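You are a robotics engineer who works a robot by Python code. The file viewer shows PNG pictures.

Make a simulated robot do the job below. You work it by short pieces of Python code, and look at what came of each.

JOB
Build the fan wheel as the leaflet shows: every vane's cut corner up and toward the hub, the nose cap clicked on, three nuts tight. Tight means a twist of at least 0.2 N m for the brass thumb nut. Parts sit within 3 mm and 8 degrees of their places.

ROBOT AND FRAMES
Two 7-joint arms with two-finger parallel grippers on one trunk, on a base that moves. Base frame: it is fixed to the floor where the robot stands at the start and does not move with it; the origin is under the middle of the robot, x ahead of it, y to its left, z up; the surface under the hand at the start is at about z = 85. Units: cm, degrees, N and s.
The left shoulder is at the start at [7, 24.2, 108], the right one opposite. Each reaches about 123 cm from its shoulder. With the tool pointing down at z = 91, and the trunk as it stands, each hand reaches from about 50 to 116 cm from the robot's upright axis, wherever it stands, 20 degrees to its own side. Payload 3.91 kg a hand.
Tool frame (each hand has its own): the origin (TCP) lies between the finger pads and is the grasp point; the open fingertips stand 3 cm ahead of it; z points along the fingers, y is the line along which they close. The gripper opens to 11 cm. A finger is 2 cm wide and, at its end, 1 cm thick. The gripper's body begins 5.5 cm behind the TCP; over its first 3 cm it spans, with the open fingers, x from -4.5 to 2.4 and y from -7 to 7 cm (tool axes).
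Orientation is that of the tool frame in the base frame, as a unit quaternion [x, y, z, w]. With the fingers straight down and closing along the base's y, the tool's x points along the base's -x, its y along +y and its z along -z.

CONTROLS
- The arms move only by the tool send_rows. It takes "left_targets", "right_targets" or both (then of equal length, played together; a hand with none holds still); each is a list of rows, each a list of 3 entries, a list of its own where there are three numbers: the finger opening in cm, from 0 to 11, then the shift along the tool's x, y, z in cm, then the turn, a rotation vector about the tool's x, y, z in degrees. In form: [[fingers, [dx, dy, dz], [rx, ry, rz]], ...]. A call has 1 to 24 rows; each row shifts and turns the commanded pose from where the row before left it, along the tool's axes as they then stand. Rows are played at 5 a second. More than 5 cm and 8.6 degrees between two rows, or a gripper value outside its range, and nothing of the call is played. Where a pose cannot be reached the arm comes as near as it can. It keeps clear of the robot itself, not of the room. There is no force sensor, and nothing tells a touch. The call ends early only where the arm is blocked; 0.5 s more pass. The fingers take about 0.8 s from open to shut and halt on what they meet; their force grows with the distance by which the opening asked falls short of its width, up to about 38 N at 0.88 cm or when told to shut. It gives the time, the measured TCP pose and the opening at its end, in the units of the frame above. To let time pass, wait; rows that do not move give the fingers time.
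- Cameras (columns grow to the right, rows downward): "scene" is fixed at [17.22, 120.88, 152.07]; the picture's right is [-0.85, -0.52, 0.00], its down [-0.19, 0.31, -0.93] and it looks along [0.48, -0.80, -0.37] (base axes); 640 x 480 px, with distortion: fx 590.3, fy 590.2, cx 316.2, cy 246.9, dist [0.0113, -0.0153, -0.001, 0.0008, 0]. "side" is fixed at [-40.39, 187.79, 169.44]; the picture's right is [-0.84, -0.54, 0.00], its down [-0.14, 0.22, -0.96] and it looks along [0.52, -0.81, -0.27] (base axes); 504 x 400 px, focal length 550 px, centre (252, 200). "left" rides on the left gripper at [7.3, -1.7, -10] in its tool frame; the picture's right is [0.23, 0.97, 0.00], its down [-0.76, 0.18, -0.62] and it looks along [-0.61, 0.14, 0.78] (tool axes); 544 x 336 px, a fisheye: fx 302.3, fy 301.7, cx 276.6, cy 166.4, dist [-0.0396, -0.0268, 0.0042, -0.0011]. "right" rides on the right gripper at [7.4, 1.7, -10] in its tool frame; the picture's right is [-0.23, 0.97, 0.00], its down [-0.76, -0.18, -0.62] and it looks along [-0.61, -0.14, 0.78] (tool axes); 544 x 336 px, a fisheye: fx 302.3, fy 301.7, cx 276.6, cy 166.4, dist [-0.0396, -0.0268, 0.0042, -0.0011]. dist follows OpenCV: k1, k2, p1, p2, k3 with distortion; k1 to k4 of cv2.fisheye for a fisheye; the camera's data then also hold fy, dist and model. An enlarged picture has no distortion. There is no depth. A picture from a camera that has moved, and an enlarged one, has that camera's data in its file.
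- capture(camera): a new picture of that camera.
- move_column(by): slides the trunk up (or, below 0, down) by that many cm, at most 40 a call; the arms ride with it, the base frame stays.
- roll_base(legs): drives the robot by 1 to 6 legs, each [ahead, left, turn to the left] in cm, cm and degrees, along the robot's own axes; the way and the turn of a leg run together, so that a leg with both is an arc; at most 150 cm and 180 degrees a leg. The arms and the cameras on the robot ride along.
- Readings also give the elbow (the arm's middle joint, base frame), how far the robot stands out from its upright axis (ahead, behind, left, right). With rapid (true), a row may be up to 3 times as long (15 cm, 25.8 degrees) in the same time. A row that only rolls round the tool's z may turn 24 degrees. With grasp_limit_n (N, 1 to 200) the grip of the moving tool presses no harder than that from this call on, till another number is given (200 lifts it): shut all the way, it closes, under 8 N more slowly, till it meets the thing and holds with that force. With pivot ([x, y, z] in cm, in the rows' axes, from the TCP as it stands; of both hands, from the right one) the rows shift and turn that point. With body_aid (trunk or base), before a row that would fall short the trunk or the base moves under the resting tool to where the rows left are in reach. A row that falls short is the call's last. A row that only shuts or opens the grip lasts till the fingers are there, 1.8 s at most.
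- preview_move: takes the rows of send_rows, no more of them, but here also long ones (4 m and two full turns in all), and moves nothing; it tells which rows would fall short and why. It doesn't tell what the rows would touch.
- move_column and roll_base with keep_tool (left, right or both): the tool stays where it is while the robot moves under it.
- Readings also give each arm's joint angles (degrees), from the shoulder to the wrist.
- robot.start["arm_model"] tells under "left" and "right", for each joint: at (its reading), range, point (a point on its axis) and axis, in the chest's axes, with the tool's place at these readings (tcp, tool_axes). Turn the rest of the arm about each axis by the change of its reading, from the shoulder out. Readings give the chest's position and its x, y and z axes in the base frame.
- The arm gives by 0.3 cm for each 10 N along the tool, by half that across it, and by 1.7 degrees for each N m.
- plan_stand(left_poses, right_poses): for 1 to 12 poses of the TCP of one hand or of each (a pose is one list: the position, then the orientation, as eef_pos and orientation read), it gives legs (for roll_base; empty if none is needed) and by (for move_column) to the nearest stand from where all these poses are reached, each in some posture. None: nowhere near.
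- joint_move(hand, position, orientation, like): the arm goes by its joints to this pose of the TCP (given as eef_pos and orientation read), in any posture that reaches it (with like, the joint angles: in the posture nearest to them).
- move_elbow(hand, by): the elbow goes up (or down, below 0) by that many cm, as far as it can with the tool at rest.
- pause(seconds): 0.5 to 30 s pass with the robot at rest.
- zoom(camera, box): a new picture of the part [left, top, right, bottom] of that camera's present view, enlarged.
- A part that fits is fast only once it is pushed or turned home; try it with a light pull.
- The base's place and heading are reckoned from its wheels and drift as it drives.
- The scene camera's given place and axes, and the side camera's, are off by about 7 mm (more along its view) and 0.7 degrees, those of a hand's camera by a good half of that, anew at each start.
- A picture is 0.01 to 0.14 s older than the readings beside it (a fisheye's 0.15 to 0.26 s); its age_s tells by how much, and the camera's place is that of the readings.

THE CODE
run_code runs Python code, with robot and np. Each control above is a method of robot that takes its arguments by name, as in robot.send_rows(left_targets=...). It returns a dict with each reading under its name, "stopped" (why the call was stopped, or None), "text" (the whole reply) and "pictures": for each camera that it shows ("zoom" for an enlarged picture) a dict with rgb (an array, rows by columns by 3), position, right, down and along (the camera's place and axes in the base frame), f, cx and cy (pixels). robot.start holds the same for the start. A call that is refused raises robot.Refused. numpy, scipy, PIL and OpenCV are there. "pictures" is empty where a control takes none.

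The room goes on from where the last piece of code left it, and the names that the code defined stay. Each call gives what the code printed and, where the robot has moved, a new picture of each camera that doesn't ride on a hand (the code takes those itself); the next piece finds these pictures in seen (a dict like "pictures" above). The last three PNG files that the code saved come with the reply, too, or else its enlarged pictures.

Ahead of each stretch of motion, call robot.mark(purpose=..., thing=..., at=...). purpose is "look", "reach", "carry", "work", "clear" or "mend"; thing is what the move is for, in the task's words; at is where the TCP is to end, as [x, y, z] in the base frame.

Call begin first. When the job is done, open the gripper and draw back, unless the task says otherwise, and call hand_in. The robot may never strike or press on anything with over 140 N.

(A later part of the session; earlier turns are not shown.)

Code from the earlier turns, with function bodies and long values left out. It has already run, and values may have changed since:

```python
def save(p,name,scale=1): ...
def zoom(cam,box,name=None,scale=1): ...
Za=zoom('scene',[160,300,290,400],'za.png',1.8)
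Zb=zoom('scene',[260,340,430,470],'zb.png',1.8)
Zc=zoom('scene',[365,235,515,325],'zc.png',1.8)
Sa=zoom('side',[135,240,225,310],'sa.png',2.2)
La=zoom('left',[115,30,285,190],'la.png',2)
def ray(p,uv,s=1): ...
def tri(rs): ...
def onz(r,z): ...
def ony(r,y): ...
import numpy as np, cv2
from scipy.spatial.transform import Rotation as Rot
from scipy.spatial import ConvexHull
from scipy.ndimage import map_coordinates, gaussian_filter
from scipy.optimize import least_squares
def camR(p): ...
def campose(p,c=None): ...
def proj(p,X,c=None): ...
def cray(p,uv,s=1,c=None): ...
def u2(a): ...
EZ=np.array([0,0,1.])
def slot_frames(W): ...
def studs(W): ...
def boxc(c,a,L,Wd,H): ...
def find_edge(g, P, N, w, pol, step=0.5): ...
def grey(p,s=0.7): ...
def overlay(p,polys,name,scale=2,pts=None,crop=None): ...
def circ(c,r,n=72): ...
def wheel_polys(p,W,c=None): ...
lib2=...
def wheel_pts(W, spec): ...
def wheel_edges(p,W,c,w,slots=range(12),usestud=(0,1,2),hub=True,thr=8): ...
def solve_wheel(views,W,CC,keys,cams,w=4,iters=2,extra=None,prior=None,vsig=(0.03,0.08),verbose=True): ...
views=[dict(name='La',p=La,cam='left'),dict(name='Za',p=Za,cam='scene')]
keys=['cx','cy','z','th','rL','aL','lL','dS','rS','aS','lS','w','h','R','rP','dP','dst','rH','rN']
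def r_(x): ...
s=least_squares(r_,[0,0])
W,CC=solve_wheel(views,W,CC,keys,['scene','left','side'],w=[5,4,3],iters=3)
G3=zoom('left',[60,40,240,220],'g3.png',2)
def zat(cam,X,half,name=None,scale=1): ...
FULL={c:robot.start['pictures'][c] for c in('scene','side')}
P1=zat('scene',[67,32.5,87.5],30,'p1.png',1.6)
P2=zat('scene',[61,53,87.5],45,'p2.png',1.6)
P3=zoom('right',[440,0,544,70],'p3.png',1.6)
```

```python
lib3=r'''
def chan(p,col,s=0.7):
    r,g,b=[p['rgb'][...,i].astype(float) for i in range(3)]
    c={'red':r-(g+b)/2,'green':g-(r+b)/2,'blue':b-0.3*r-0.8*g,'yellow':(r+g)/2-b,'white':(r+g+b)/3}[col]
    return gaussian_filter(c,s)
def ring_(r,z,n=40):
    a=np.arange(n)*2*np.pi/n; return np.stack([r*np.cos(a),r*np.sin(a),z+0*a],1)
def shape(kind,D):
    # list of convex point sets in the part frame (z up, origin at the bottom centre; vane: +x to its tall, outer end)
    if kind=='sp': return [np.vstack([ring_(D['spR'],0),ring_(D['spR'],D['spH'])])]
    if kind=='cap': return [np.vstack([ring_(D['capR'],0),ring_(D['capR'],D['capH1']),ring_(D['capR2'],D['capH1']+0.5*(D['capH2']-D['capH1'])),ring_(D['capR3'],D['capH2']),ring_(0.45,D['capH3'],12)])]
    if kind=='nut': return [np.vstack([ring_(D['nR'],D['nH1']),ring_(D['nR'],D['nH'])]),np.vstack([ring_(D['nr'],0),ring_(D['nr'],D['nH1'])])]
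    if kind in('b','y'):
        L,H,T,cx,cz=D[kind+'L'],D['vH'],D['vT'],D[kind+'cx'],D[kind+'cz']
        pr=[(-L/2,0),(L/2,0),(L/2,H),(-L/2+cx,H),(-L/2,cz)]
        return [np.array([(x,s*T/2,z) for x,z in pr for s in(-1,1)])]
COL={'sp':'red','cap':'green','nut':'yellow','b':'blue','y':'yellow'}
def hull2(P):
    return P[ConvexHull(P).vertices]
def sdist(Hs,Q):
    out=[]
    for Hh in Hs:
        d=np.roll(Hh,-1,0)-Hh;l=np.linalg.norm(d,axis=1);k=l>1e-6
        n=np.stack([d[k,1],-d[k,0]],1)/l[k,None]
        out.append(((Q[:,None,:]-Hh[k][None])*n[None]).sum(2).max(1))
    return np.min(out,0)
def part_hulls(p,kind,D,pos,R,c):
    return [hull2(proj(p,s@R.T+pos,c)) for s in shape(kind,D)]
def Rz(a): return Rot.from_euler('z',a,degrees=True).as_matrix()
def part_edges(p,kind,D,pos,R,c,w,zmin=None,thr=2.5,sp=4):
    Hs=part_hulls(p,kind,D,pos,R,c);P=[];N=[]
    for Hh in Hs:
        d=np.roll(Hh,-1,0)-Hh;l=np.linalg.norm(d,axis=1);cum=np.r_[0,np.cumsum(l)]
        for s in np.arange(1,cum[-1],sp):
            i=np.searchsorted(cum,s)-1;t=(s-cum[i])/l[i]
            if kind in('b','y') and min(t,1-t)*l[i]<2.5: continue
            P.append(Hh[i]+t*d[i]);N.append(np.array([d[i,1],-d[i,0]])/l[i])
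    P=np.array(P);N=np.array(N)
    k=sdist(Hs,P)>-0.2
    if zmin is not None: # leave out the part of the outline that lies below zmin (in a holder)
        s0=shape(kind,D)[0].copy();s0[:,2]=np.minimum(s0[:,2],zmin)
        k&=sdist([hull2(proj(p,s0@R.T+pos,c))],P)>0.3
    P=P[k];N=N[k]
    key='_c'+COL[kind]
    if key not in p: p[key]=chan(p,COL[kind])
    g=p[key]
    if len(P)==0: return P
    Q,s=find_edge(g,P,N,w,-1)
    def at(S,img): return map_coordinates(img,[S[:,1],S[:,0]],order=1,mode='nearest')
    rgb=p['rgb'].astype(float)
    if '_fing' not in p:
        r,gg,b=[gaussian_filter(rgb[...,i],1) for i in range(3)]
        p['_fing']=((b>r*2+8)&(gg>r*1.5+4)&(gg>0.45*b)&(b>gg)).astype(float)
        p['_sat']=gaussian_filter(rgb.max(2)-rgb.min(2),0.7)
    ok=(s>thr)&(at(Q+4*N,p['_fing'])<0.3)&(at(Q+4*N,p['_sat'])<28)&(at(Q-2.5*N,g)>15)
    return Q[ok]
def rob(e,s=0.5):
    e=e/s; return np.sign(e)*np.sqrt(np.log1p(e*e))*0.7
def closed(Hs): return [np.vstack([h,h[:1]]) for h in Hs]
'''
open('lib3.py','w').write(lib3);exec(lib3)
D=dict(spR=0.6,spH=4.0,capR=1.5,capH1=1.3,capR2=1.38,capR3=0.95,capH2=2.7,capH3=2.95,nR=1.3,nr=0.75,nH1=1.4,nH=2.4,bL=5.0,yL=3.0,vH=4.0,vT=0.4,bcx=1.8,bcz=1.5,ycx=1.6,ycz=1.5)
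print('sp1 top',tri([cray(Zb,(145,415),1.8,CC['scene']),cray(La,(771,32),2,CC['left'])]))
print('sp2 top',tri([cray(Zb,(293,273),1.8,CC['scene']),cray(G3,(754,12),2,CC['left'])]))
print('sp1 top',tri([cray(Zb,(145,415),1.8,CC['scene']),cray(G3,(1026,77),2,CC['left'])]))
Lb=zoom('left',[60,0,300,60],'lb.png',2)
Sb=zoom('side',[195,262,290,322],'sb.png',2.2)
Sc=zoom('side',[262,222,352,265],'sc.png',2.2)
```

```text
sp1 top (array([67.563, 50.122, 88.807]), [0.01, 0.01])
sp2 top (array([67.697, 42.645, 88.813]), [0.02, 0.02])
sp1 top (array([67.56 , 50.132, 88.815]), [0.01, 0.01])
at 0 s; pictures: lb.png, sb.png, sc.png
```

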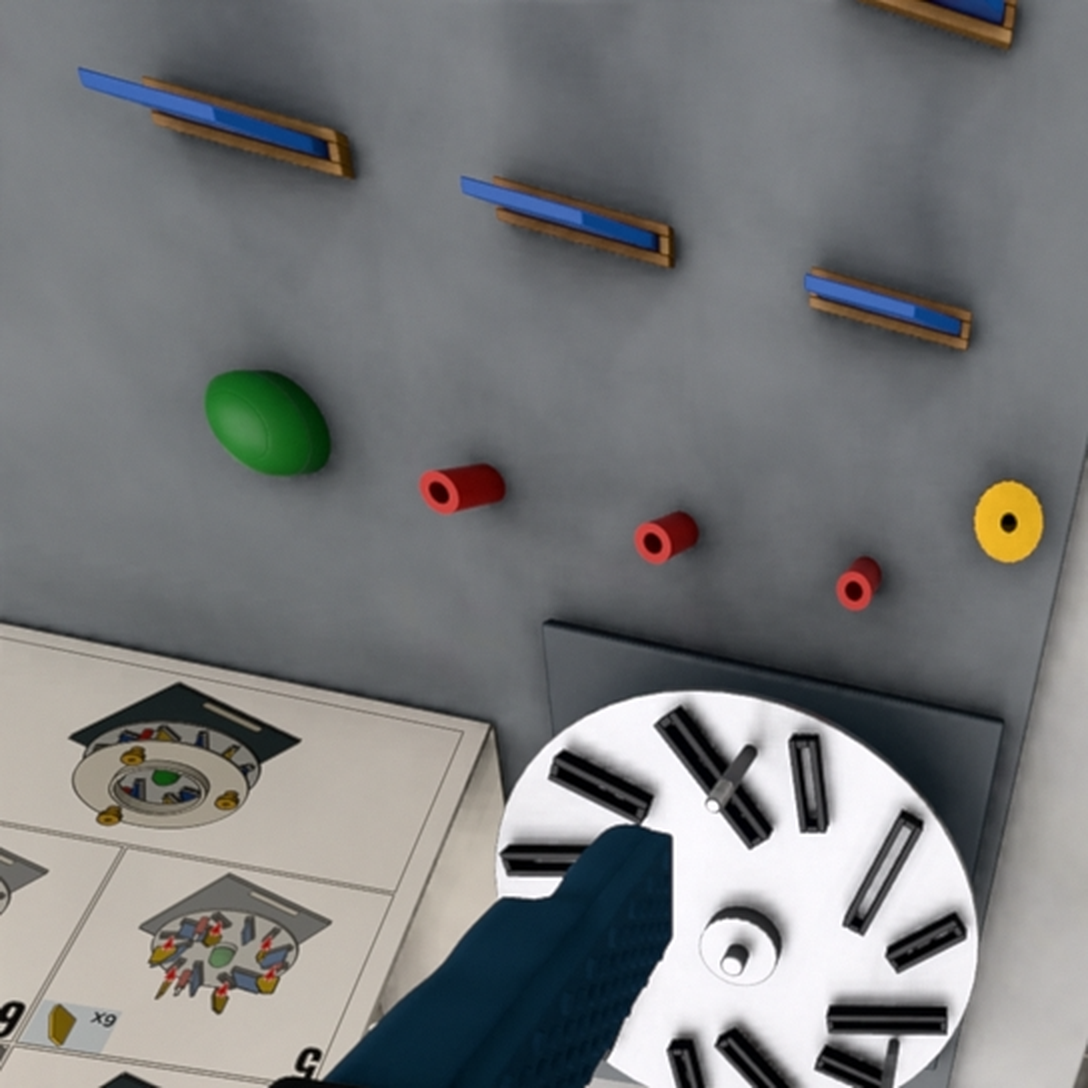

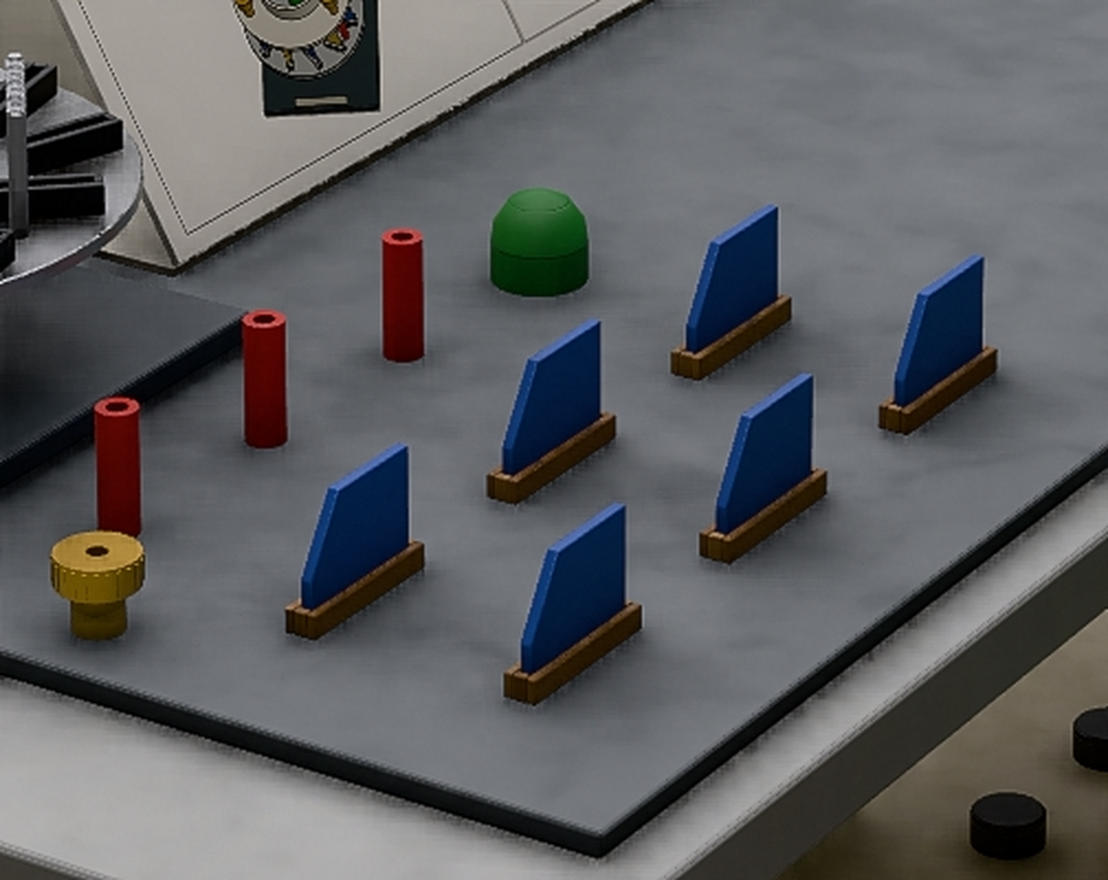

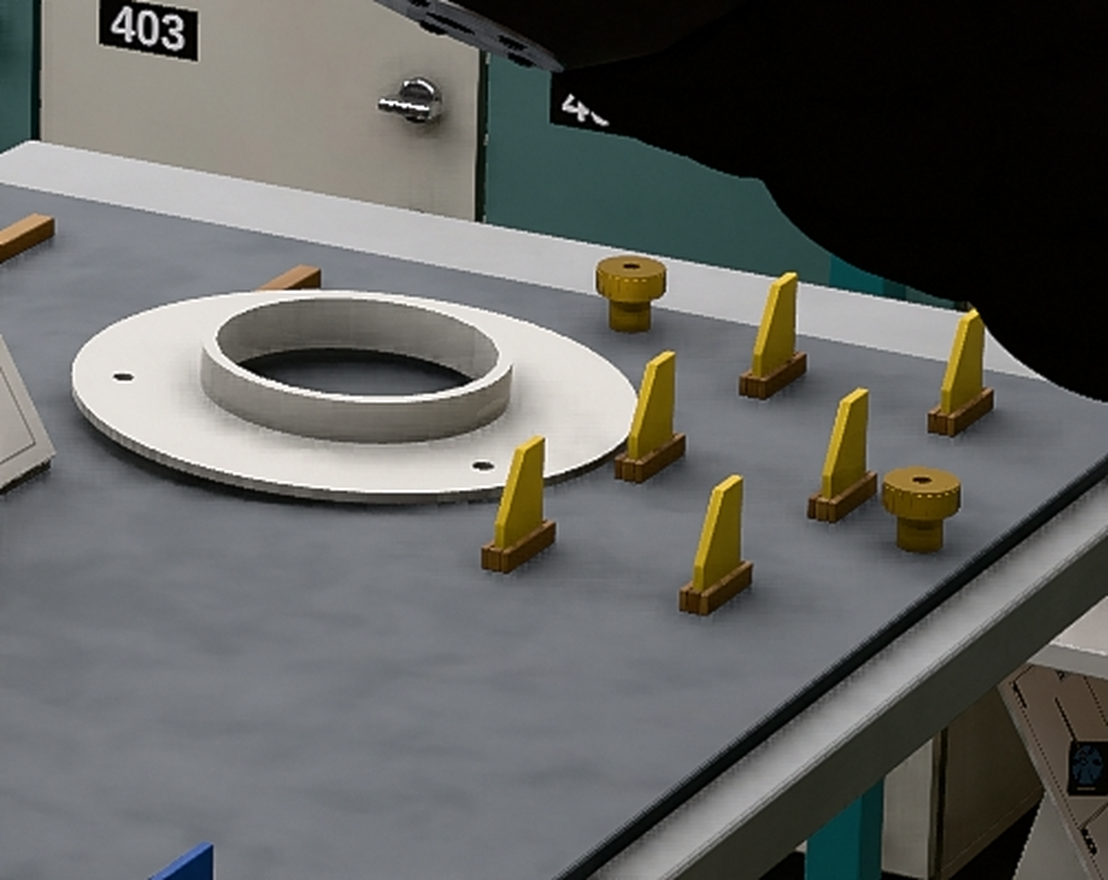

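```python
lib4=r'''
from scipy.sparse import lil_matrix
def getpart(X,nm):
    return np.array([X[nm+'.x'],X[nm+'.y'],X['zt']+X.get(nm+'.dz',0)]),Rz(X.get(nm+'.a',0))
def kindof(nm): return nm.rstrip('0123456789')
def cvec(X,v):
    c=np.array([X['%s.%d'%(v['cam'],i)] for i in range(6)])
    if v['cam'] in('left','right'):
        # the error of the hand's reading, shared by the pictures of one stop (in camera axes)
        c=c+np.array([X.get('%s.%d'%(v['stop'],i),0.) for i in range(6)])
    return c
def detect(X,v,w):
    c=cvec(X,v);p=v['p'];v['PE']={}
    H,Wd=p['rgb'].shape[:2]
    for nm in v.get('parts',[]):
        pos,R=getpart(X,nm);o,Rc=campose(p,c)
        if (pos-o)@Rc[:,2]<3: continue
        q=proj(p,[pos+2*EZ],c)[0]
        if not(-30<q[0]<Wd+30 and -30<q[1]<H+30): continue
        k=kindof(nm);Q=part_edges(p,k,X,pos,R,c,w,zmin=0.95 if k in'by' else None,sp=max(3,p['f']/np.linalg.norm(pos-o)*0.25))
        if len(Q)>5: v['PE'][nm]=Q
    v['E']=wheel_edges(p,X,c,w,**v.get('kw',{})) if v.get('wheel') else None
def blocks(X,views,free):
    B=[]
    for v in views:
        ck=['%s.%d'%(v['cam'],i) for i in range(6)]+['%s.%d'%(v.get('stop'),i) for i in range(6)]
        if v.get('E') is not None and len(v['E'][0])>5:
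            def f(X,v=v):
                spec,N,Q=v['E'];return ((proj(v['p'],wheel_pts(X,spec),cvec(X,v))-Q)*N).sum(1)
            B.append((v['name']+':wheel',f,set(ck+WK),True))
        for nm,Q in v.get('PE',{}).items():
            def f(X,v=v,nm=nm,Q=Q):
                pos,R=getpart(X,nm);return sdist(part_hulls(v['p'],kindof(nm),X,pos,R,cvec(X,v)),Q)
            B.append((v['name']+':'+nm,f,set(ck+[nm+s for s in('.x','.y','.a','.dz')]+['zt']+DK[kindof(nm)]),True))
        for j,(fn,deps) in enumerate(v.get('extra',[])):
            B.append((v['name']+':x%d'%j,(lambda X,v=v,fn=fn:fn(X,v)),set(ck+list(deps)),True))
    return B
WK=['cx','cy','z','th','rL','aL','lL','dS','rS','aS','lS','w','h','R','rP','dP','dst','rH','rN','tx','ty']
DK={'sp':['spR','spH'],'cap':['capR','capH1','capR2','capR3','capH2','capH3'],'nut':['nR','nr','nH1','nH'],'b':['bL','vH','vT','bcx','bcz'],'y':['yL','vH','vT','ycx','ycz']}
def gsolve(X,views,free,prior,iters=6,verbose=False,sig=0.5):
    X=dict(X);B=blocks(X,views,free);idx={k:i for i,k in enumerate(free)}
    for k in free: X.setdefault(k,0.)
    for it in range(iters):
        Hs=np.zeros((len(free),)*2);g=np.zeros(len(free));st={}
        for nm,f,deps,rb in B:
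            e=f(X);ks=[k for k in free if k in deps];st[nm]=(len(e),round(float(np.median(np.abs(e))),2))
            if not ks: continue
            J=np.zeros((len(e),len(ks)))
            for j,k in enumerate(ks):
                h=1e-5 if k in('tx','ty') else 2e-3
                x=X[k];X[k]=x+h;J[:,j]=(f(X)-e)/h;X[k]=x
            wt=0.5/sig**2/(1+(e/sig)**2);ii=[idx[k] for k in ks]
            Hs[np.ix_(ii,ii)]+=J.T@(J*wt[:,None]);g[ii]+=J.T@(wt*e)
        for k in free:
            m,s=prior.get(k,(X[k],3.0));Hs[idx[k],idx[k]]+=1/s**2;g[idx[k]]+=(X[k]-m)/s**2
        dx=-np.linalg.solve(Hs,g)
        for k in free: X[k]+=dx[idx[k]]
        if np.abs(dx).max()<2e-3: break
    sd=dict(zip(free,np.sqrt(np.diag(np.linalg.inv(Hs)))))
    return X,sd,st
def show(X,sd,keys): print(' '.join('%s=%.3f(%.3f)'%(k,X[k],sd.get(k,0)) for k in keys if k in X))
def vover(X,v,name,scale=2,crop=None,more=()):
    c=cvec(X,v);p=v['p'];polys=list(more);pts=[np.zeros((0,2))]
    if v.get('E') is not None: polys+=wheel_polys(p,X,c);pts.append(v['E'][2])
    for nm,Q in v.get('PE',{}).items():
        pos,R=getpart(X,nm);polys+=closed(part_hulls(p,kindof(nm),X,pos,R,c));pts.append(Q)
    return overlay(p,polys,name,scale,np.vstack(pts),crop)
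def ck(c): return ['%s.%d'%(c,i) for i in range(6)]
'''
open('lib4.py','w').write(lib4);exec(lib4)
X=dict(W);X.update(D);X['zt']=84.82;X['tx']=0;X['ty']=0
PR={}
for c in CC:
    s=np.array([.45,.45,.7,.45,.45,.45]) if c in('scene','side') else np.array([.25,.25,.3,.25,.25,.25])
    for i in range(6): X['%s.%d'%(c,i)]=CC[c][i];PR['%s.%d'%(c,i)]=(0,s[i])
def setp(nm,P,dy=0):
    X[nm+'.x']=P[0];X[nm+'.y']=P[1]+dy
    if kindof(nm) in'by': X[nm+'.a']=-90.
for nm,uv in dict(sp1=(145,415),sp2=(293,273),sp3=(427,146)).items(): setp(nm,onz(cray(Zb,uv,1.8,CC['scene']),88.82))
setp('cap',onz(cray(Zb,(553,76),1.8,CC['scene']),87.7))
setp('nut1',onz(cray(Zb,(136,625),1.8,CC['scene']),87.22))
for nm,uv in dict(b1=(474,472),b2=(740,567),b3=(656,268),b4=(906,350),b5=(812,95),b6=(1048,165)).items(): setp(nm,onz(cray(Zb,uv,1.8,CC['scene']),88.82),2.5)
for nm,uv in dict(y1=(590,479),y2=(818,530),y3=(691,366),y4=(909,412),y5=(781,266),y6=(989,307)).items(): setp(nm,onz(cray(Zc,uv,1.8,CC['scene']),88.82),1.5)
setp('nut2',onz(cray(Zc,(991,517),1.8,CC['scene']),87.22));setp('nut3',onz(cray(Zc,(597,247),1.8,CC['scene']),87.22))
LP=['cap','sp1','sp2','sp3','nut1']+['b%d'%i for i in range(1,7)];RP=['nut2','nut3']+['y%d'%i for i in range(1,7)]
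V=[dict(name='La',p=La,cam='left',stop='s0',wheel=True),dict(name='Za',p=Za,cam='scene',wheel=True),dict(name='Sa',p=Sa,cam='side',wheel=True),
 dict(name='Lb',p=Lb,cam='left',stop='s0',parts=LP),dict(name='Zb',p=Zb,cam='scene',parts=LP),dict(name='Sb',p=Sb,cam='side',parts=LP),
 dict(name='Zc',p=Zc,cam='scene',parts=RP),dict(name='Sc',p=Sc,cam='side',parts=RP)]
pk=lambda L:[n+s for n in L for s in(('.x','.y','.a') if kindof(n) in'by' else('.x','.y'))]
dk=sorted(set(sum(DK.values(),[])))
for k in dk: PR[k]=(X[k],0.3)
for n in LP+RP:
    if kindof(n) in'by': PR[n+'.a']=(-90,3)
for w,fr in [(8,pk(LP+RP)),(6,pk(LP+RP)+dk+['zt']+ck('side')),(4,None),(3,None)]:
    for v in V: detect(X,v,w)
    X,sd,st=gsolve(X,V,fr or (pk(LP+RP)+dk+['zt']+WK[:-2]+ck('side')+ck('scene')+ck('left')),PR,sig=1 if w>5 else 0.5)
print(st);show(X,sd,WK+dk+['zt']);show(X,sd,pk(LP+RP));show(X,sd,ck('scene')+ck('side')+ck('left'))
vover(X,V[3],'o1.png');vover(X,V[4],'o2.png',1.8);vover(X,V[6],'o3.png',1.8)
```

```text
{'La:wheel': (327, 0.12), 'Za:wheel': (295, 0.19), 'Sa:wheel': (201, 0.34), 'Lb:cap': (61, 0.11), 'Lb:sp1': (25, 0.18), 'Lb:sp2': (30, 0.21), 'Lb:sp3': (37, 0.2), 'Lb:nut1': (39, 0.14), 'Lb:b1': (15, 0.12), 'Lb:b3': (20, 0.13), 'Lb:b5': (24, 0.1), 'Zb:cap': (47, 0.17), 'Zb:sp1': (42, 0.17), 'Zb:sp2': (42, 0.08), 'Zb:sp3': (42, 0.09), 'Zb:nut1': (42, 0.2), 'Zb:b1': (31, 0.06), 'Zb:b2': (32, 0.08), 'Zb:b3': (31, 0.09), 'Zb:b4': (31, 0.06), 'Zb:b5': (29, 0.07), 'Zb:b6': (29, 0.09), 'Sb:cap': (45, 0.1), 'Sb:sp1': (37, 0.08), 'Sb:sp2': (42, 0.12), 'Sb:sp3': (42, 0.14), 'Sb:nut1': (36, 0.14), 'Sb:b1': (30, 0.06), 'Sb:b2': (30, 0.05), 'Sb:b3': (30, 0.12), 'Sb:b4': (29, 0.09), 'Sb:b5': (30, 0.06), 'Sb:b6': (31, 0.12), 'Zc:nut2': (42, 0.1), 'Zc:nut3': (42, 0.11), 'Zc:y1': (24, 0.08), 'Zc:y2': (24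, 0.07), 'Zc:y3': (23, 0.08), 'Zc:y4': (25, 0.07), 'Zc:y5': (23, 0.08), 'Zc:y6': (25, 0.05), 'Sc:nut2': (40, 0.19), 'Sc:nut3': (39, 0.38), 'Sc:y1': (23, 0.25), 'Sc:y2': (23, 0.06), 'Sc:y3': (23, 0.11), 'Sc:y4': (23, 0.06), 'Sc:y5': (23, 0.11), 'Sc:y6': (23, 0.09)}
cx=81.913(0.219) cy=47.285(0.186) z=91.988(0.253) th=10.194(0.090) rL=7.398(0.024) aL=31.865(0.095) lL=5.642(0.020) dS=33.634(0.036) rS=8.263(0.026) aS=28.172(0.155) lS=3.628(0.014) w=1.040(0.006) h=0.996(0.007) R=10.576(0.034) rP=8.511(0.028) dP=50.888(0.047) dst=0.582(0.009) rH=1.692(0.008) rN=0.494(0.007) tx=0.000(0.000) ty=0.000(0.000) bL=4.866(0.040) bcx=1.377(0.030) bcz=1.614(0.053) capH1=1.327(0.089) capH2=2.692(0.034) capH3=2.932(0.046) capR=1.559(0.009) capR2=1.454(0.021) capR3=0.993(0.036) nH=2.375(0.014) nH1=1.417(0.016) nR=1.296(0.007) nr=0.775(0.007) spH=4.007(0.018) spR=0.633(0.003) vH=3.925(0.020) vT=0.382(0.009) yL=2.781(0.076) ycx=1.415(0.063) ycz=1.421(0.096) zt=85.031(0.265)
cap.x=67.473(0.212) cap.y=27.739(0.205) sp1.x=67.482(0.203) sp1.y=50.092(0.180) sp2.x=67.599(0.205) sp2.y=42.586(0.185) sp3.x=67.720(0.209) sp3.y=35.081(0.194) nut1.x=64.126(0.198) nut1.y=55.448(0.177) b1.x=58.953(0.197) b1.y=49.965(0.179) b1.a=-89.236(0.266) b2.x=51.450(0.195) b2.y=49.828(0.178) b2.a=-89.139(0.246) b3.x=59.123(0.201) b3.y=39.463(0.187) b3.a=-89.068(0.239) b4.x=51.623(0.199) b4.y=39.310(0.188) b4.a=-89.116(0.247) b5.x=59.298(0.207) b5.y=28.936(0.202) b5.a=-89.146(0.247) b6.x=51.788(0.205) b6.y=28.820(0.203) b6.a=-89.051(0.249) nut2.x=48.705(0.241) nut2.y=-17.702(0.308) nut3.x=67.726(0.263) nut3.y=-33.179(0.358) y1.x=59.932(0.237) y1.y=-9.078(0.294) y1.a=-90.290(0.726) y2.x=52.431(0.234) y2.y=-9.231(0.292) y2.a=-90.182(0.659) y3.x=60.118(0.246) y3.y=-19.640(0.322) y3.a=-90.024(0.707) y4.x=52.604(0.244) y4.y=-19.748(0.321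) y4.a=-90.023(0.645) y5.x=60.277(0.257) y5.y=-30.101(0.354) y5.a=-89.779(0.698) y6.x=52.770(0.254) y6.y=-30.237(0.351) y6.a=-89.763(0.642)
scene.0=-0.606(0.193) scene.1=-0.227(0.207) scene.2=0.787(0.296) scene.3=-0.082(0.026) scene.4=0.374(0.079) scene.5=-0.172(0.042) side.0=0.009(0.267) side.1=0.470(0.217) side.2=-0.259(0.541) side.3=0.025(0.024) side.4=-0.105(0.081) side.5=-0.174(0.037) left.0=0.006(0.180) left.1=-0.101(0.184) left.2=-0.293(0.221) left.3=-0.148(0.046) left.4=0.246(0.072) left.5=0.283(0.078)
at 0 s; pictures: o1.png, o2.png, o3.png
```

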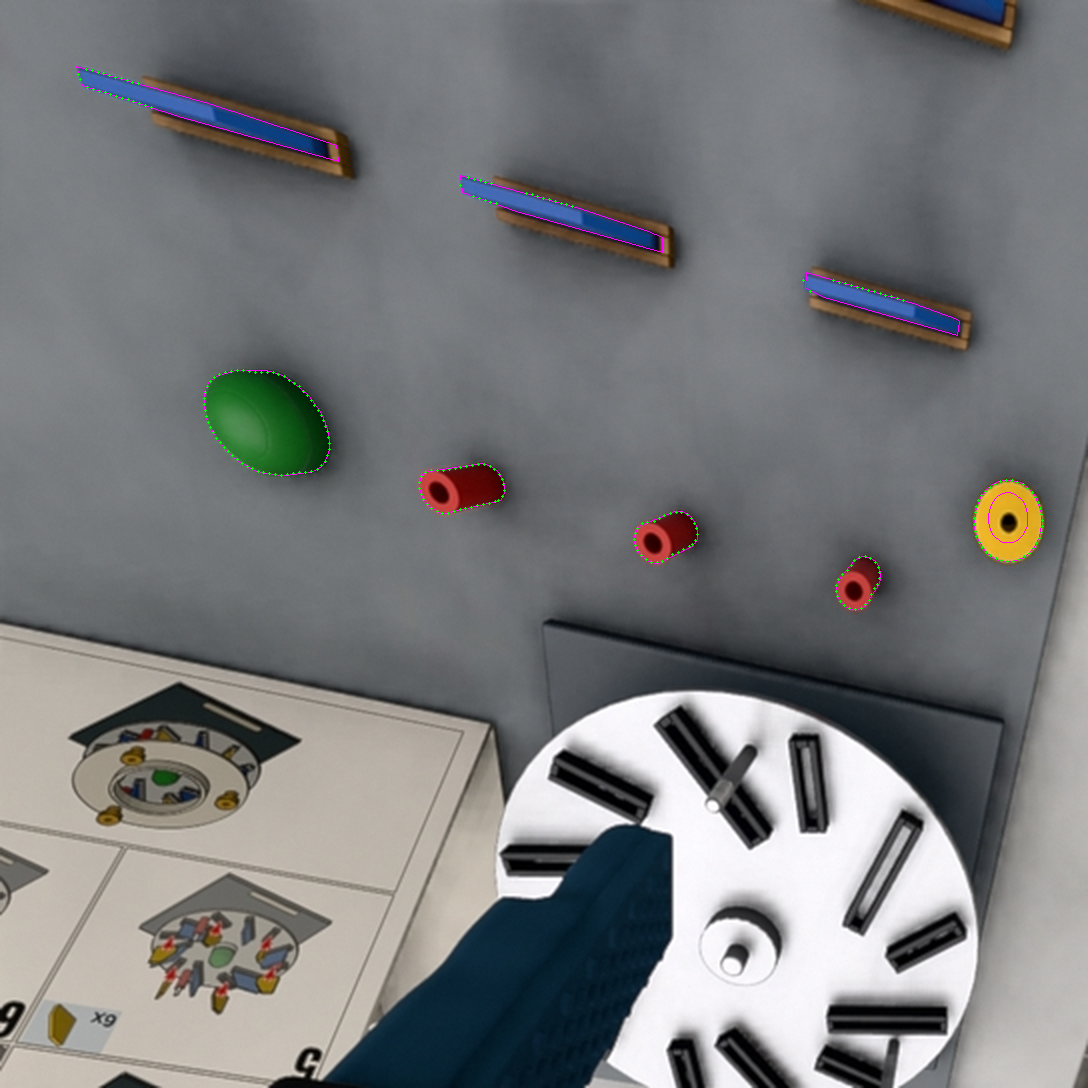

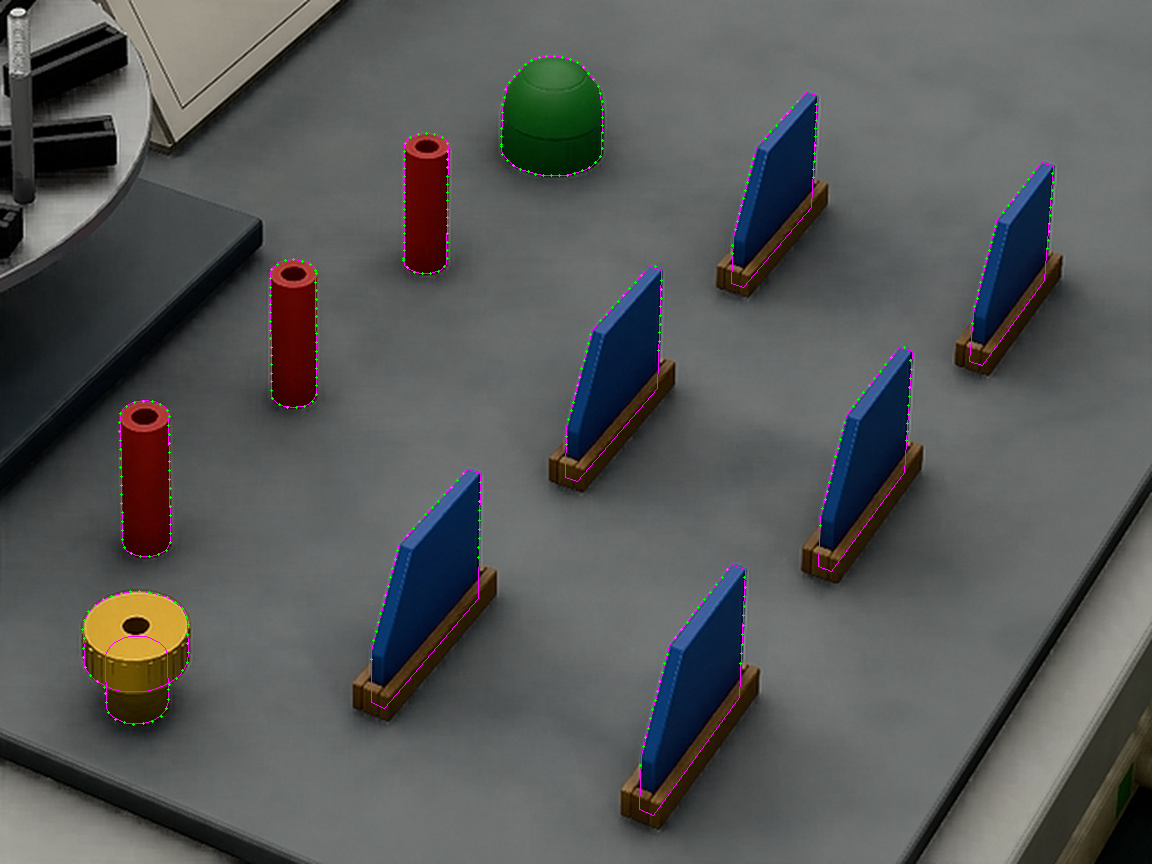

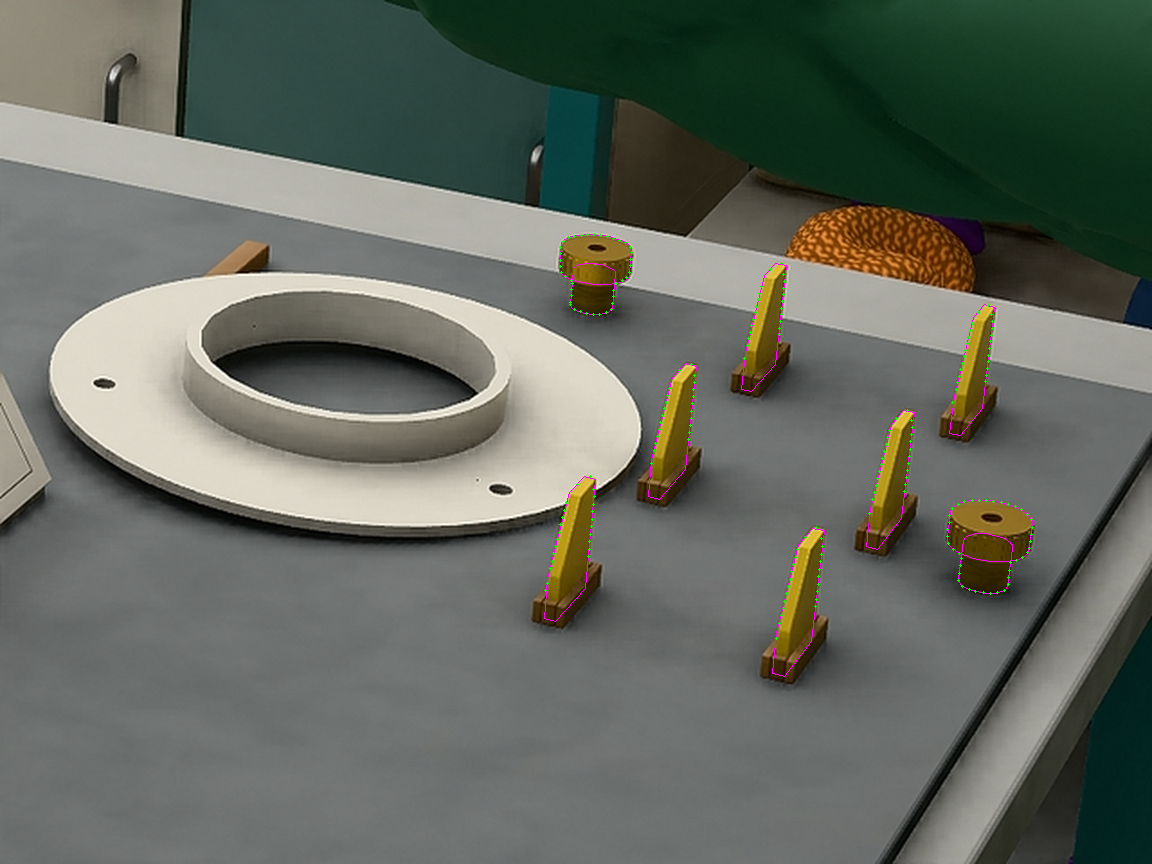

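```python
Rb=zoom('right',[150,5,295,140],'rb.png',2)
Rc=zoom('right',[60,0,260,40],'rc.png',2)
Zd=zoom('scene',[368,245,458,305],'zd.png',1.8)
```

```text
at 0 s; pictures: rb.png, rc.png, zd.png
```

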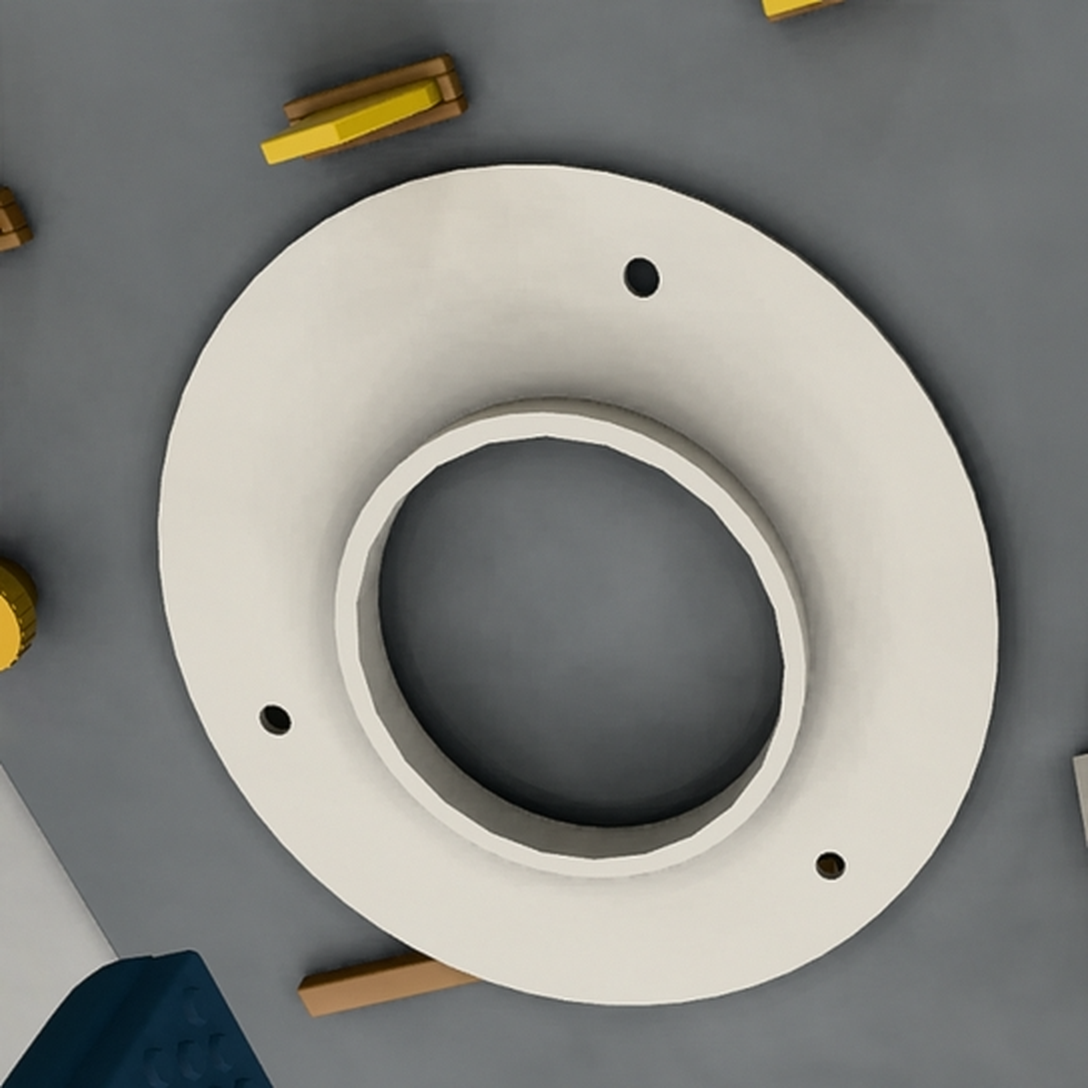

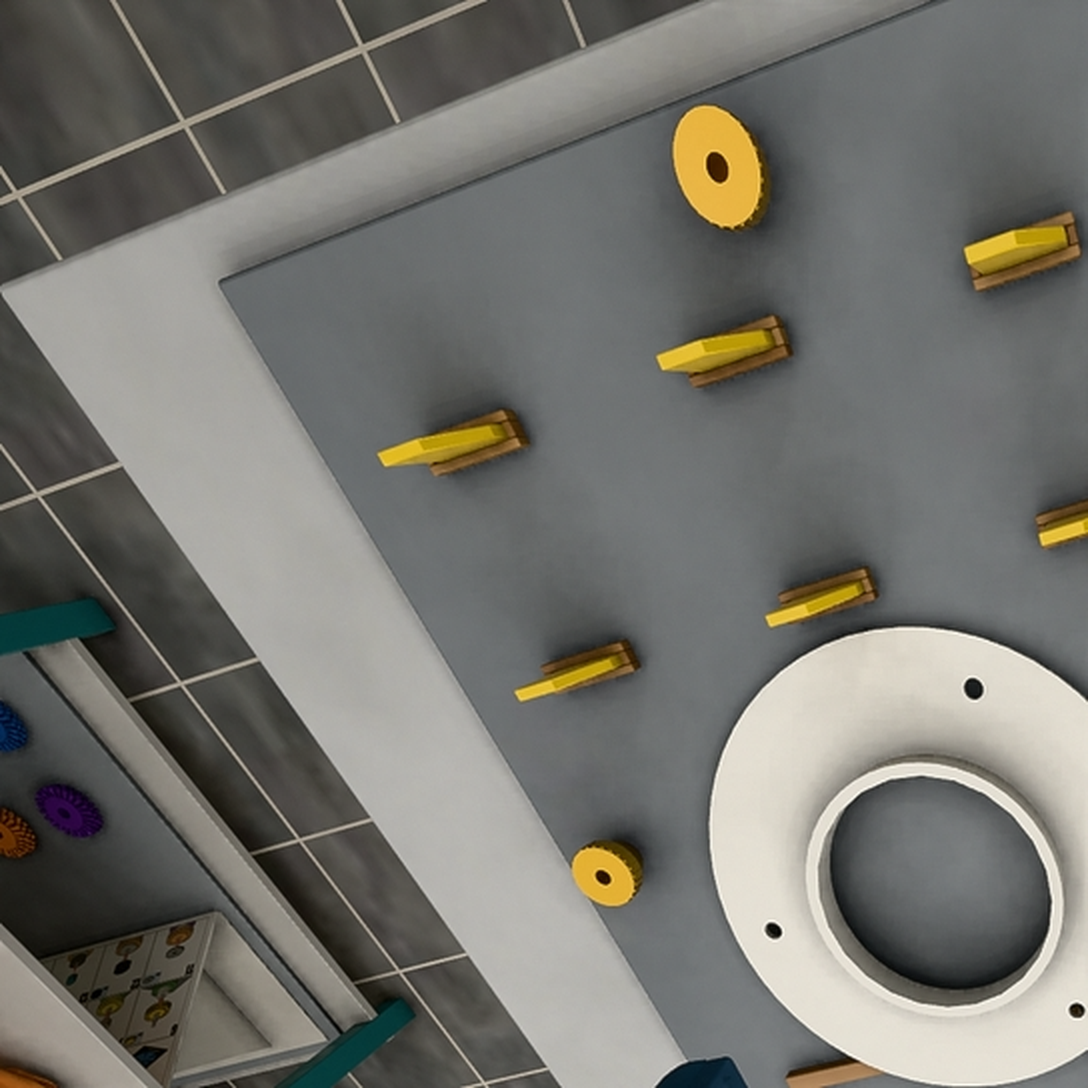

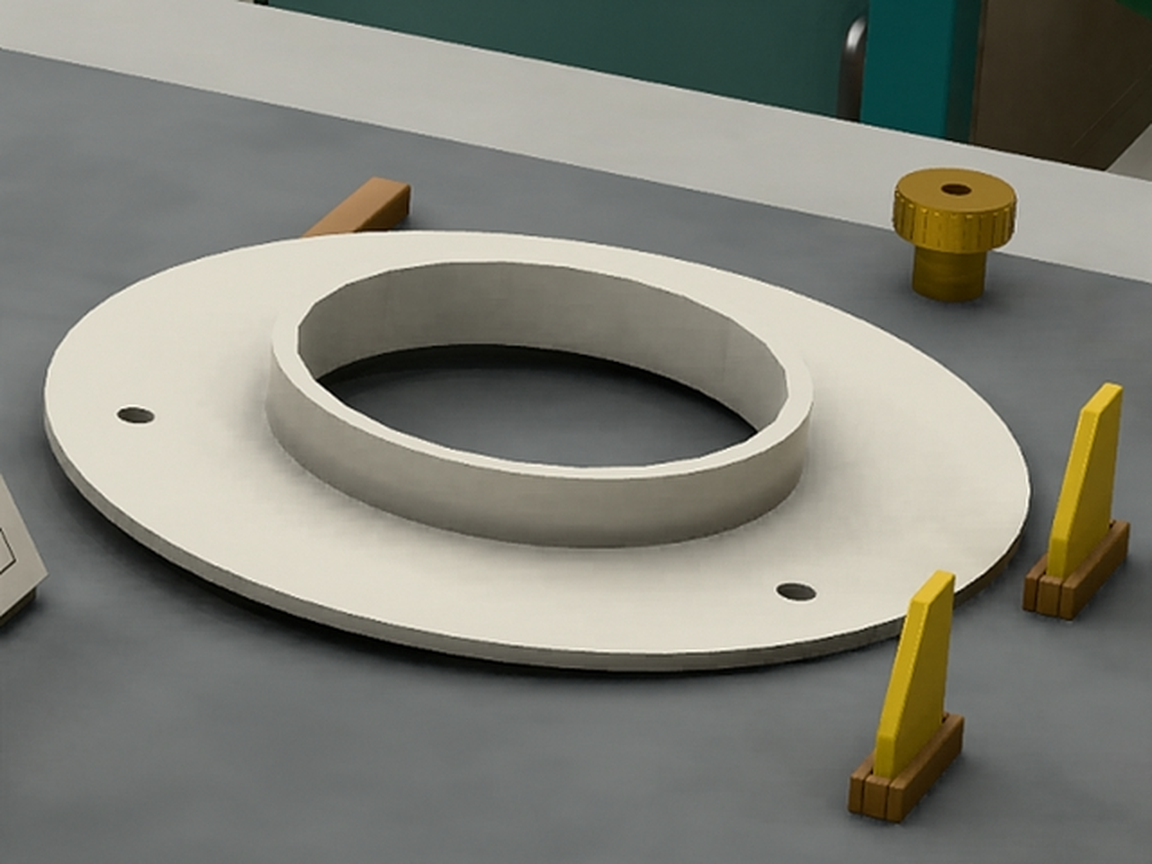

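```python
lib5=r'''
RK=['rg.x','rg.y','rg.z','rg.a','rg.tx','rg.ty'];RD=['gR','gRo','gRi','gH','gP','gh']
def ring_pose(X): return np.array([X['rg.x'],X['rg.y'],X['rg.z']]),Rot.from_rotvec(np.radians([X['rg.tx'],X['rg.ty'],0])).as_matrix()@Rz(X['rg.a'])
def ring_local(X,spec):
    k=spec[:,0].astype(int);a=spec[:,1];e=np.stack([np.cos(a),np.sin(a),0*a],1)
    r=np.array([X['gR'],X['gRo'],X['gRi'],X['gh'],X['gh'],X['gh']])[k];z=np.array([0,X['gH'],X['gH'],0,0,0])[k]
    cen=np.array([[0,0,0]]*3+[X['gP']*u2(120*i) for i in range(3)])[k]
    return cen+r[:,None]*e+z[:,None]*EZ
def ring_edges(p,X,pos,R,c,w,thr=4):
    spec=np.array([[k,a] for k,n in enumerate([80,50,50,14,14,14]) for a in np.arange(n)*2*np.pi/n])
    Lc=ring_local(X,spec);Pw=Lc@R.T+pos;o,Rc=campose(p,c)
    keep=(Pw-o)@Rc[:,2]>2;spec=spec[keep];Lc=Lc[keep];Pw=Pw[keep]
    P=proj(p,Pw,c);s2=spec.copy();s2[:,1]+=1e-3
    d=proj(p,ring_local(X,s2)@R.T+pos,c)-P;N=np.stack([d[:,1],-d[:,0]],1);N/=np.linalg.norm(N,axis=1)[:,None]
    e=np.stack([np.cos(spec[:,1]),np.sin(spec[:,1]),0*spec[:,1]],1)*np.where(spec[:,0]<2,-1,1)[:,None] # toward the white face
    N*=np.sign(((proj(p,(Lc+0.02*e)@R.T+pos,c)-P)*N).sum(1))[:,None]
    g=grey(p);Q,s=find_edge(g,P,N,w,1)
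    def at(S,img): return map_coordinates(img,[S[:,1],S[:,0]],order=1,mode='nearest')
    rgb=p['rgb'].astype(float);sat=gaussian_filter(rgb.max(2)-rgb.min(2),0.7)
    ok=(s>thr)&(at(Q+2*N,g)>130)&((at(Q-3*N,sat)<35)|(spec[:,0]>2))
    return spec[ok],N[ok],Q[ok]
def ring_polys(p,X,pos,R,c):
    return [proj(p,ring_local(X,np.array([[k,a] for a in np.linspace(0,2*np.pi,73)]))@R.T+pos,c) for k in range(6)]
def ring_detect(X,v,w):
    pos,R=ring_pose(X);v['RE']=ring_edges(v['p'],X,pos,R,cvec(X,v),w)
    def fn(X,v):
        spec,N,Q=v['RE'];pos,R=ring_pose(X)
        return ((proj(v['p'],ring_local(X,spec)@R.T+pos,cvec(X,v))-Q)*N).sum(1)
    v['extra']=[(fn,RK+RD)]
'''
open('lib5.py','w').write(lib5);exec(lib5)
# first the right camera from the nuts' holes
def r_(x):
    c=np.r_[0,0,0,x];return np.concatenate([proj(Rc,[[X[n+'.x'],X[n+'.y'],X['zt']+X['nH']]],c)[0]-np.array(q)/2 for n,q in [('nut2',(717,166)),('nut3',(603,877))]])
s=least_squares(r_,[0,0,0]);print(s.x,s.fun)
for i in range(3): X['right.%d'%(3+i)]=s.x[i]
V+= [dict(name='Rc',p=Rc,cam='right',stop='r0',parts=RP),dict(name='P3',p=P3,cam='right',stop='r0',parts=LP)]
allk=pk(LP+RP)+dk+['zt']+WK[:-2]+ck('side')+ck('scene')+ck('left')+ck('right')
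for w in(5,3,3):
    for v in V[-2:]: detect(X,v,w)
    X,sd,st=gsolve(X,V,allk if w<5 else ck('right'),PR)
print({k:v for k,v in st.items() if k[:2] in('Rc','P3')})
cR=np.array([X[k] for k in ck('right')]);cS=np.array([X[k] for k in ck('scene')])
h1=tri([cray(Rb,(641,277),2,cR),cray(Zd,(796,592),1.8,cS)]);h2=tri([cray(Rb,(830,865),2,cR),cray(Zd,(135,414),1.8,cS)]);print(h1,h2)
h3=onz(cray(Rb,(275,719),2,cR),(h1[0][2]+h2[0][2])/2);print(h3)
cen=(h1[0]+h2[0]+h3)/3;d=h1[0]-cen
X.update({'rg.x':cen[0],'rg.y':cen[1],'rg.z':cen[2],'rg.a':np.degrees(np.arctan2(d[1],d[0])),'rg.tx':0,'rg.ty':-2.5,'gR':10.6,'gRo':5.6,'gRi':5.1,'gH':1.6,'gP':8.5,'gh':0.4})
VR=[dict(name='Rb',p=Rb,cam='right',stop='r0'),dict(name='Zd',p=Zd,cam='scene')]
for w in(10,6,3,3):
    for v in VR: ring_detect(X,v,w)
    X,sd,st=gsolve(X,VR,RK+RD,PR,sig=1.5 if w>5 else .5)
V+=VR
X,sd,st=gsolve(X,V,allk+RK+RD,PR)
show(X,sd,WK+dk+['zt']);show(X,sd,pk(LP+RP));show(X,sd,ck('scene')+ck('side')+ck('left')+ck('right'));show(X,sd,RK+RD)
for v,n,s in zip(VR,['o1.png','o2.png'],[2,1.8]):
    overlay(v['p'],ring_polys(v['p'],X,*ring_pose(X),cvec(X,v)),n,s,v['RE'][2])
```

```text
[-1.272  0.299  0.127] [-2.19   3.64   1.643 -6.074]
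{'Rc:nut2': (50, 0.12), 'Rc:nut3': (31, 0.13), 'Rc:y1': (6, 0.21), 'Rc:y2': (12, 0.11), 'Rc:y3': (13, 0.27), 'Rc:y4': (18, 0.14), 'Rc:y5': (17, 0.33), 'Rc:y6': (21, 0.26), 'P3:cap': (39, 0.22), 'P3:sp1': (50, 0.14), 'P3:sp2': (43, 0.07), 'P3:sp3': (36, 0.06), 'P3:nut1': (59, 0.28), 'P3:b1': (37, 0.07), 'P3:b3': (30, 0.09), 'P3:b4': (42, 0.1), 'P3:b5': (19, 0.15), 'P3:b6': (30, 0.08)}
(array([ 64.089, -14.944,  86.157]), [0.02, 0.02]) (array([ 78.783, -14.566,  86.839]), [0.01, 0.01])
[ 71.751 -27.479  86.498]
cx=81.550(0.154) cy=47.340(0.143) z=92.612(0.194) th=10.119(0.048) rL=7.387(0.018) aL=31.870(0.095) lL=5.633(0.016) dS=33.635(0.036) rS=8.250(0.021) aS=28.181(0.154) lS=3.621(0.012) w=1.039(0.006) h=0.992(0.007) R=10.559(0.026) rP=8.498(0.022) dP=50.888(0.047) dst=0.581(0.008) rH=1.689(0.008) rN=0.493(0.007) tx=0.000(0.000) ty=0.000(0.000) bL=4.866(0.032) bcx=1.368(0.028) bcz=1.603(0.051) capH1=1.284(0.083) capH2=2.688(0.034) capH3=2.921(0.045) capR=1.562(0.008) capR2=1.451(0.020) capR3=0.975(0.035) nH=2.370(0.012) nH1=1.417(0.014) nR=1.293(0.005) nr=0.769(0.006) spH=4.005(0.015) spR=0.630(0.003) vH=3.918(0.015) vT=0.380(0.006) yL=2.918(0.057) ycx=1.457(0.060) ycz=1.489(0.095) zt=85.651(0.203)
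cap.x=67.123(0.139) cap.y=27.819(0.136) sp1.x=67.146(0.138) sp1.y=50.164(0.145) sp2.x=67.260(0.138) sp2.y=42.663(0.140) sp3.x=67.370(0.139) sp3.y=35.170(0.136) nut1.x=63.803(0.136) nut1.y=55.513(0.150) b1.x=58.636(0.133) b1.y=50.038(0.146) b1.a=-89.301(0.193) b2.x=51.138(0.130) b2.y=49.924(0.147) b2.a=-89.184(0.208) b3.x=58.790(0.133) b3.y=39.558(0.139) b3.a=-89.159(0.186) b4.x=51.298(0.130) b4.y=39.425(0.140) b4.a=-89.041(0.180) b5.x=58.949(0.133) b5.y=29.054(0.137) b5.a=-89.200(0.203) b6.x=51.451(0.131) b6.y=28.948(0.138) b6.a=-89.048(0.195) nut2.x=48.310(0.137) nut2.y=-17.493(0.177) nut3.x=67.293(0.150) nut3.y=-33.007(0.204) y1.x=59.556(0.139) y1.y=-8.970(0.169) y1.a=-89.058(0.479) y2.x=52.023(0.136) y2.y=-8.978(0.167) y2.a=-89.202(0.408) y3.x=59.703(0.142) y3.y=-19.431(0.187) y3.a=-89.082(0.450) y4.x=52.182(0.138) y4.y=-19.482(0.182) y4.a=-88.954(0.376) y5.x=59.853(0.144) y5.y=-29.887(0.205) y5.a=-88.978(0.433) y6.x=52.333(0.141) y6.y=-29.939(0.200) y6.a=-88.790(0.363)
scene.0=-0.440(0.134) scene.1=-0.626(0.166) scene.2=0.493(0.276) scene.3=-0.060(0.019) scene.4=0.430(0.038) scene.5=-0.120(0.024) side.0=0.038(0.159) side.1=0.073(0.173) side.2=-0.366(0.471) side.3=0.047(0.019) side.4=-0.041(0.036) side.5=-0.135(0.023) left.0=0.166(0.156) left.1=0.004(0.119) left.2=-0.912(0.169) left.3=-0.165(0.045) left.4=0.179(0.055) left.5=0.321(0.049) right.0=-0.006(0.146) right.1=-0.232(0.141) right.2=0.883(0.175) right.3=-0.262(0.060) right.4=-0.119(0.033) right.5=-0.160(0.036)
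rg.x=71.530(0.150) rg.y=-19.032(0.178) rg.z=86.473(0.203) rg.a=151.420(0.063) rg.tx=0.041(0.032) rg.ty=-2.516(0.038) gR=10.392(0.026) gRo=5.691(0.015) gRi=5.161(0.013) gH=1.600(0.007) gP=8.498(0.022) gh=0.388(0.005)
at 0 s; pictures: o1.png, o2.png
```

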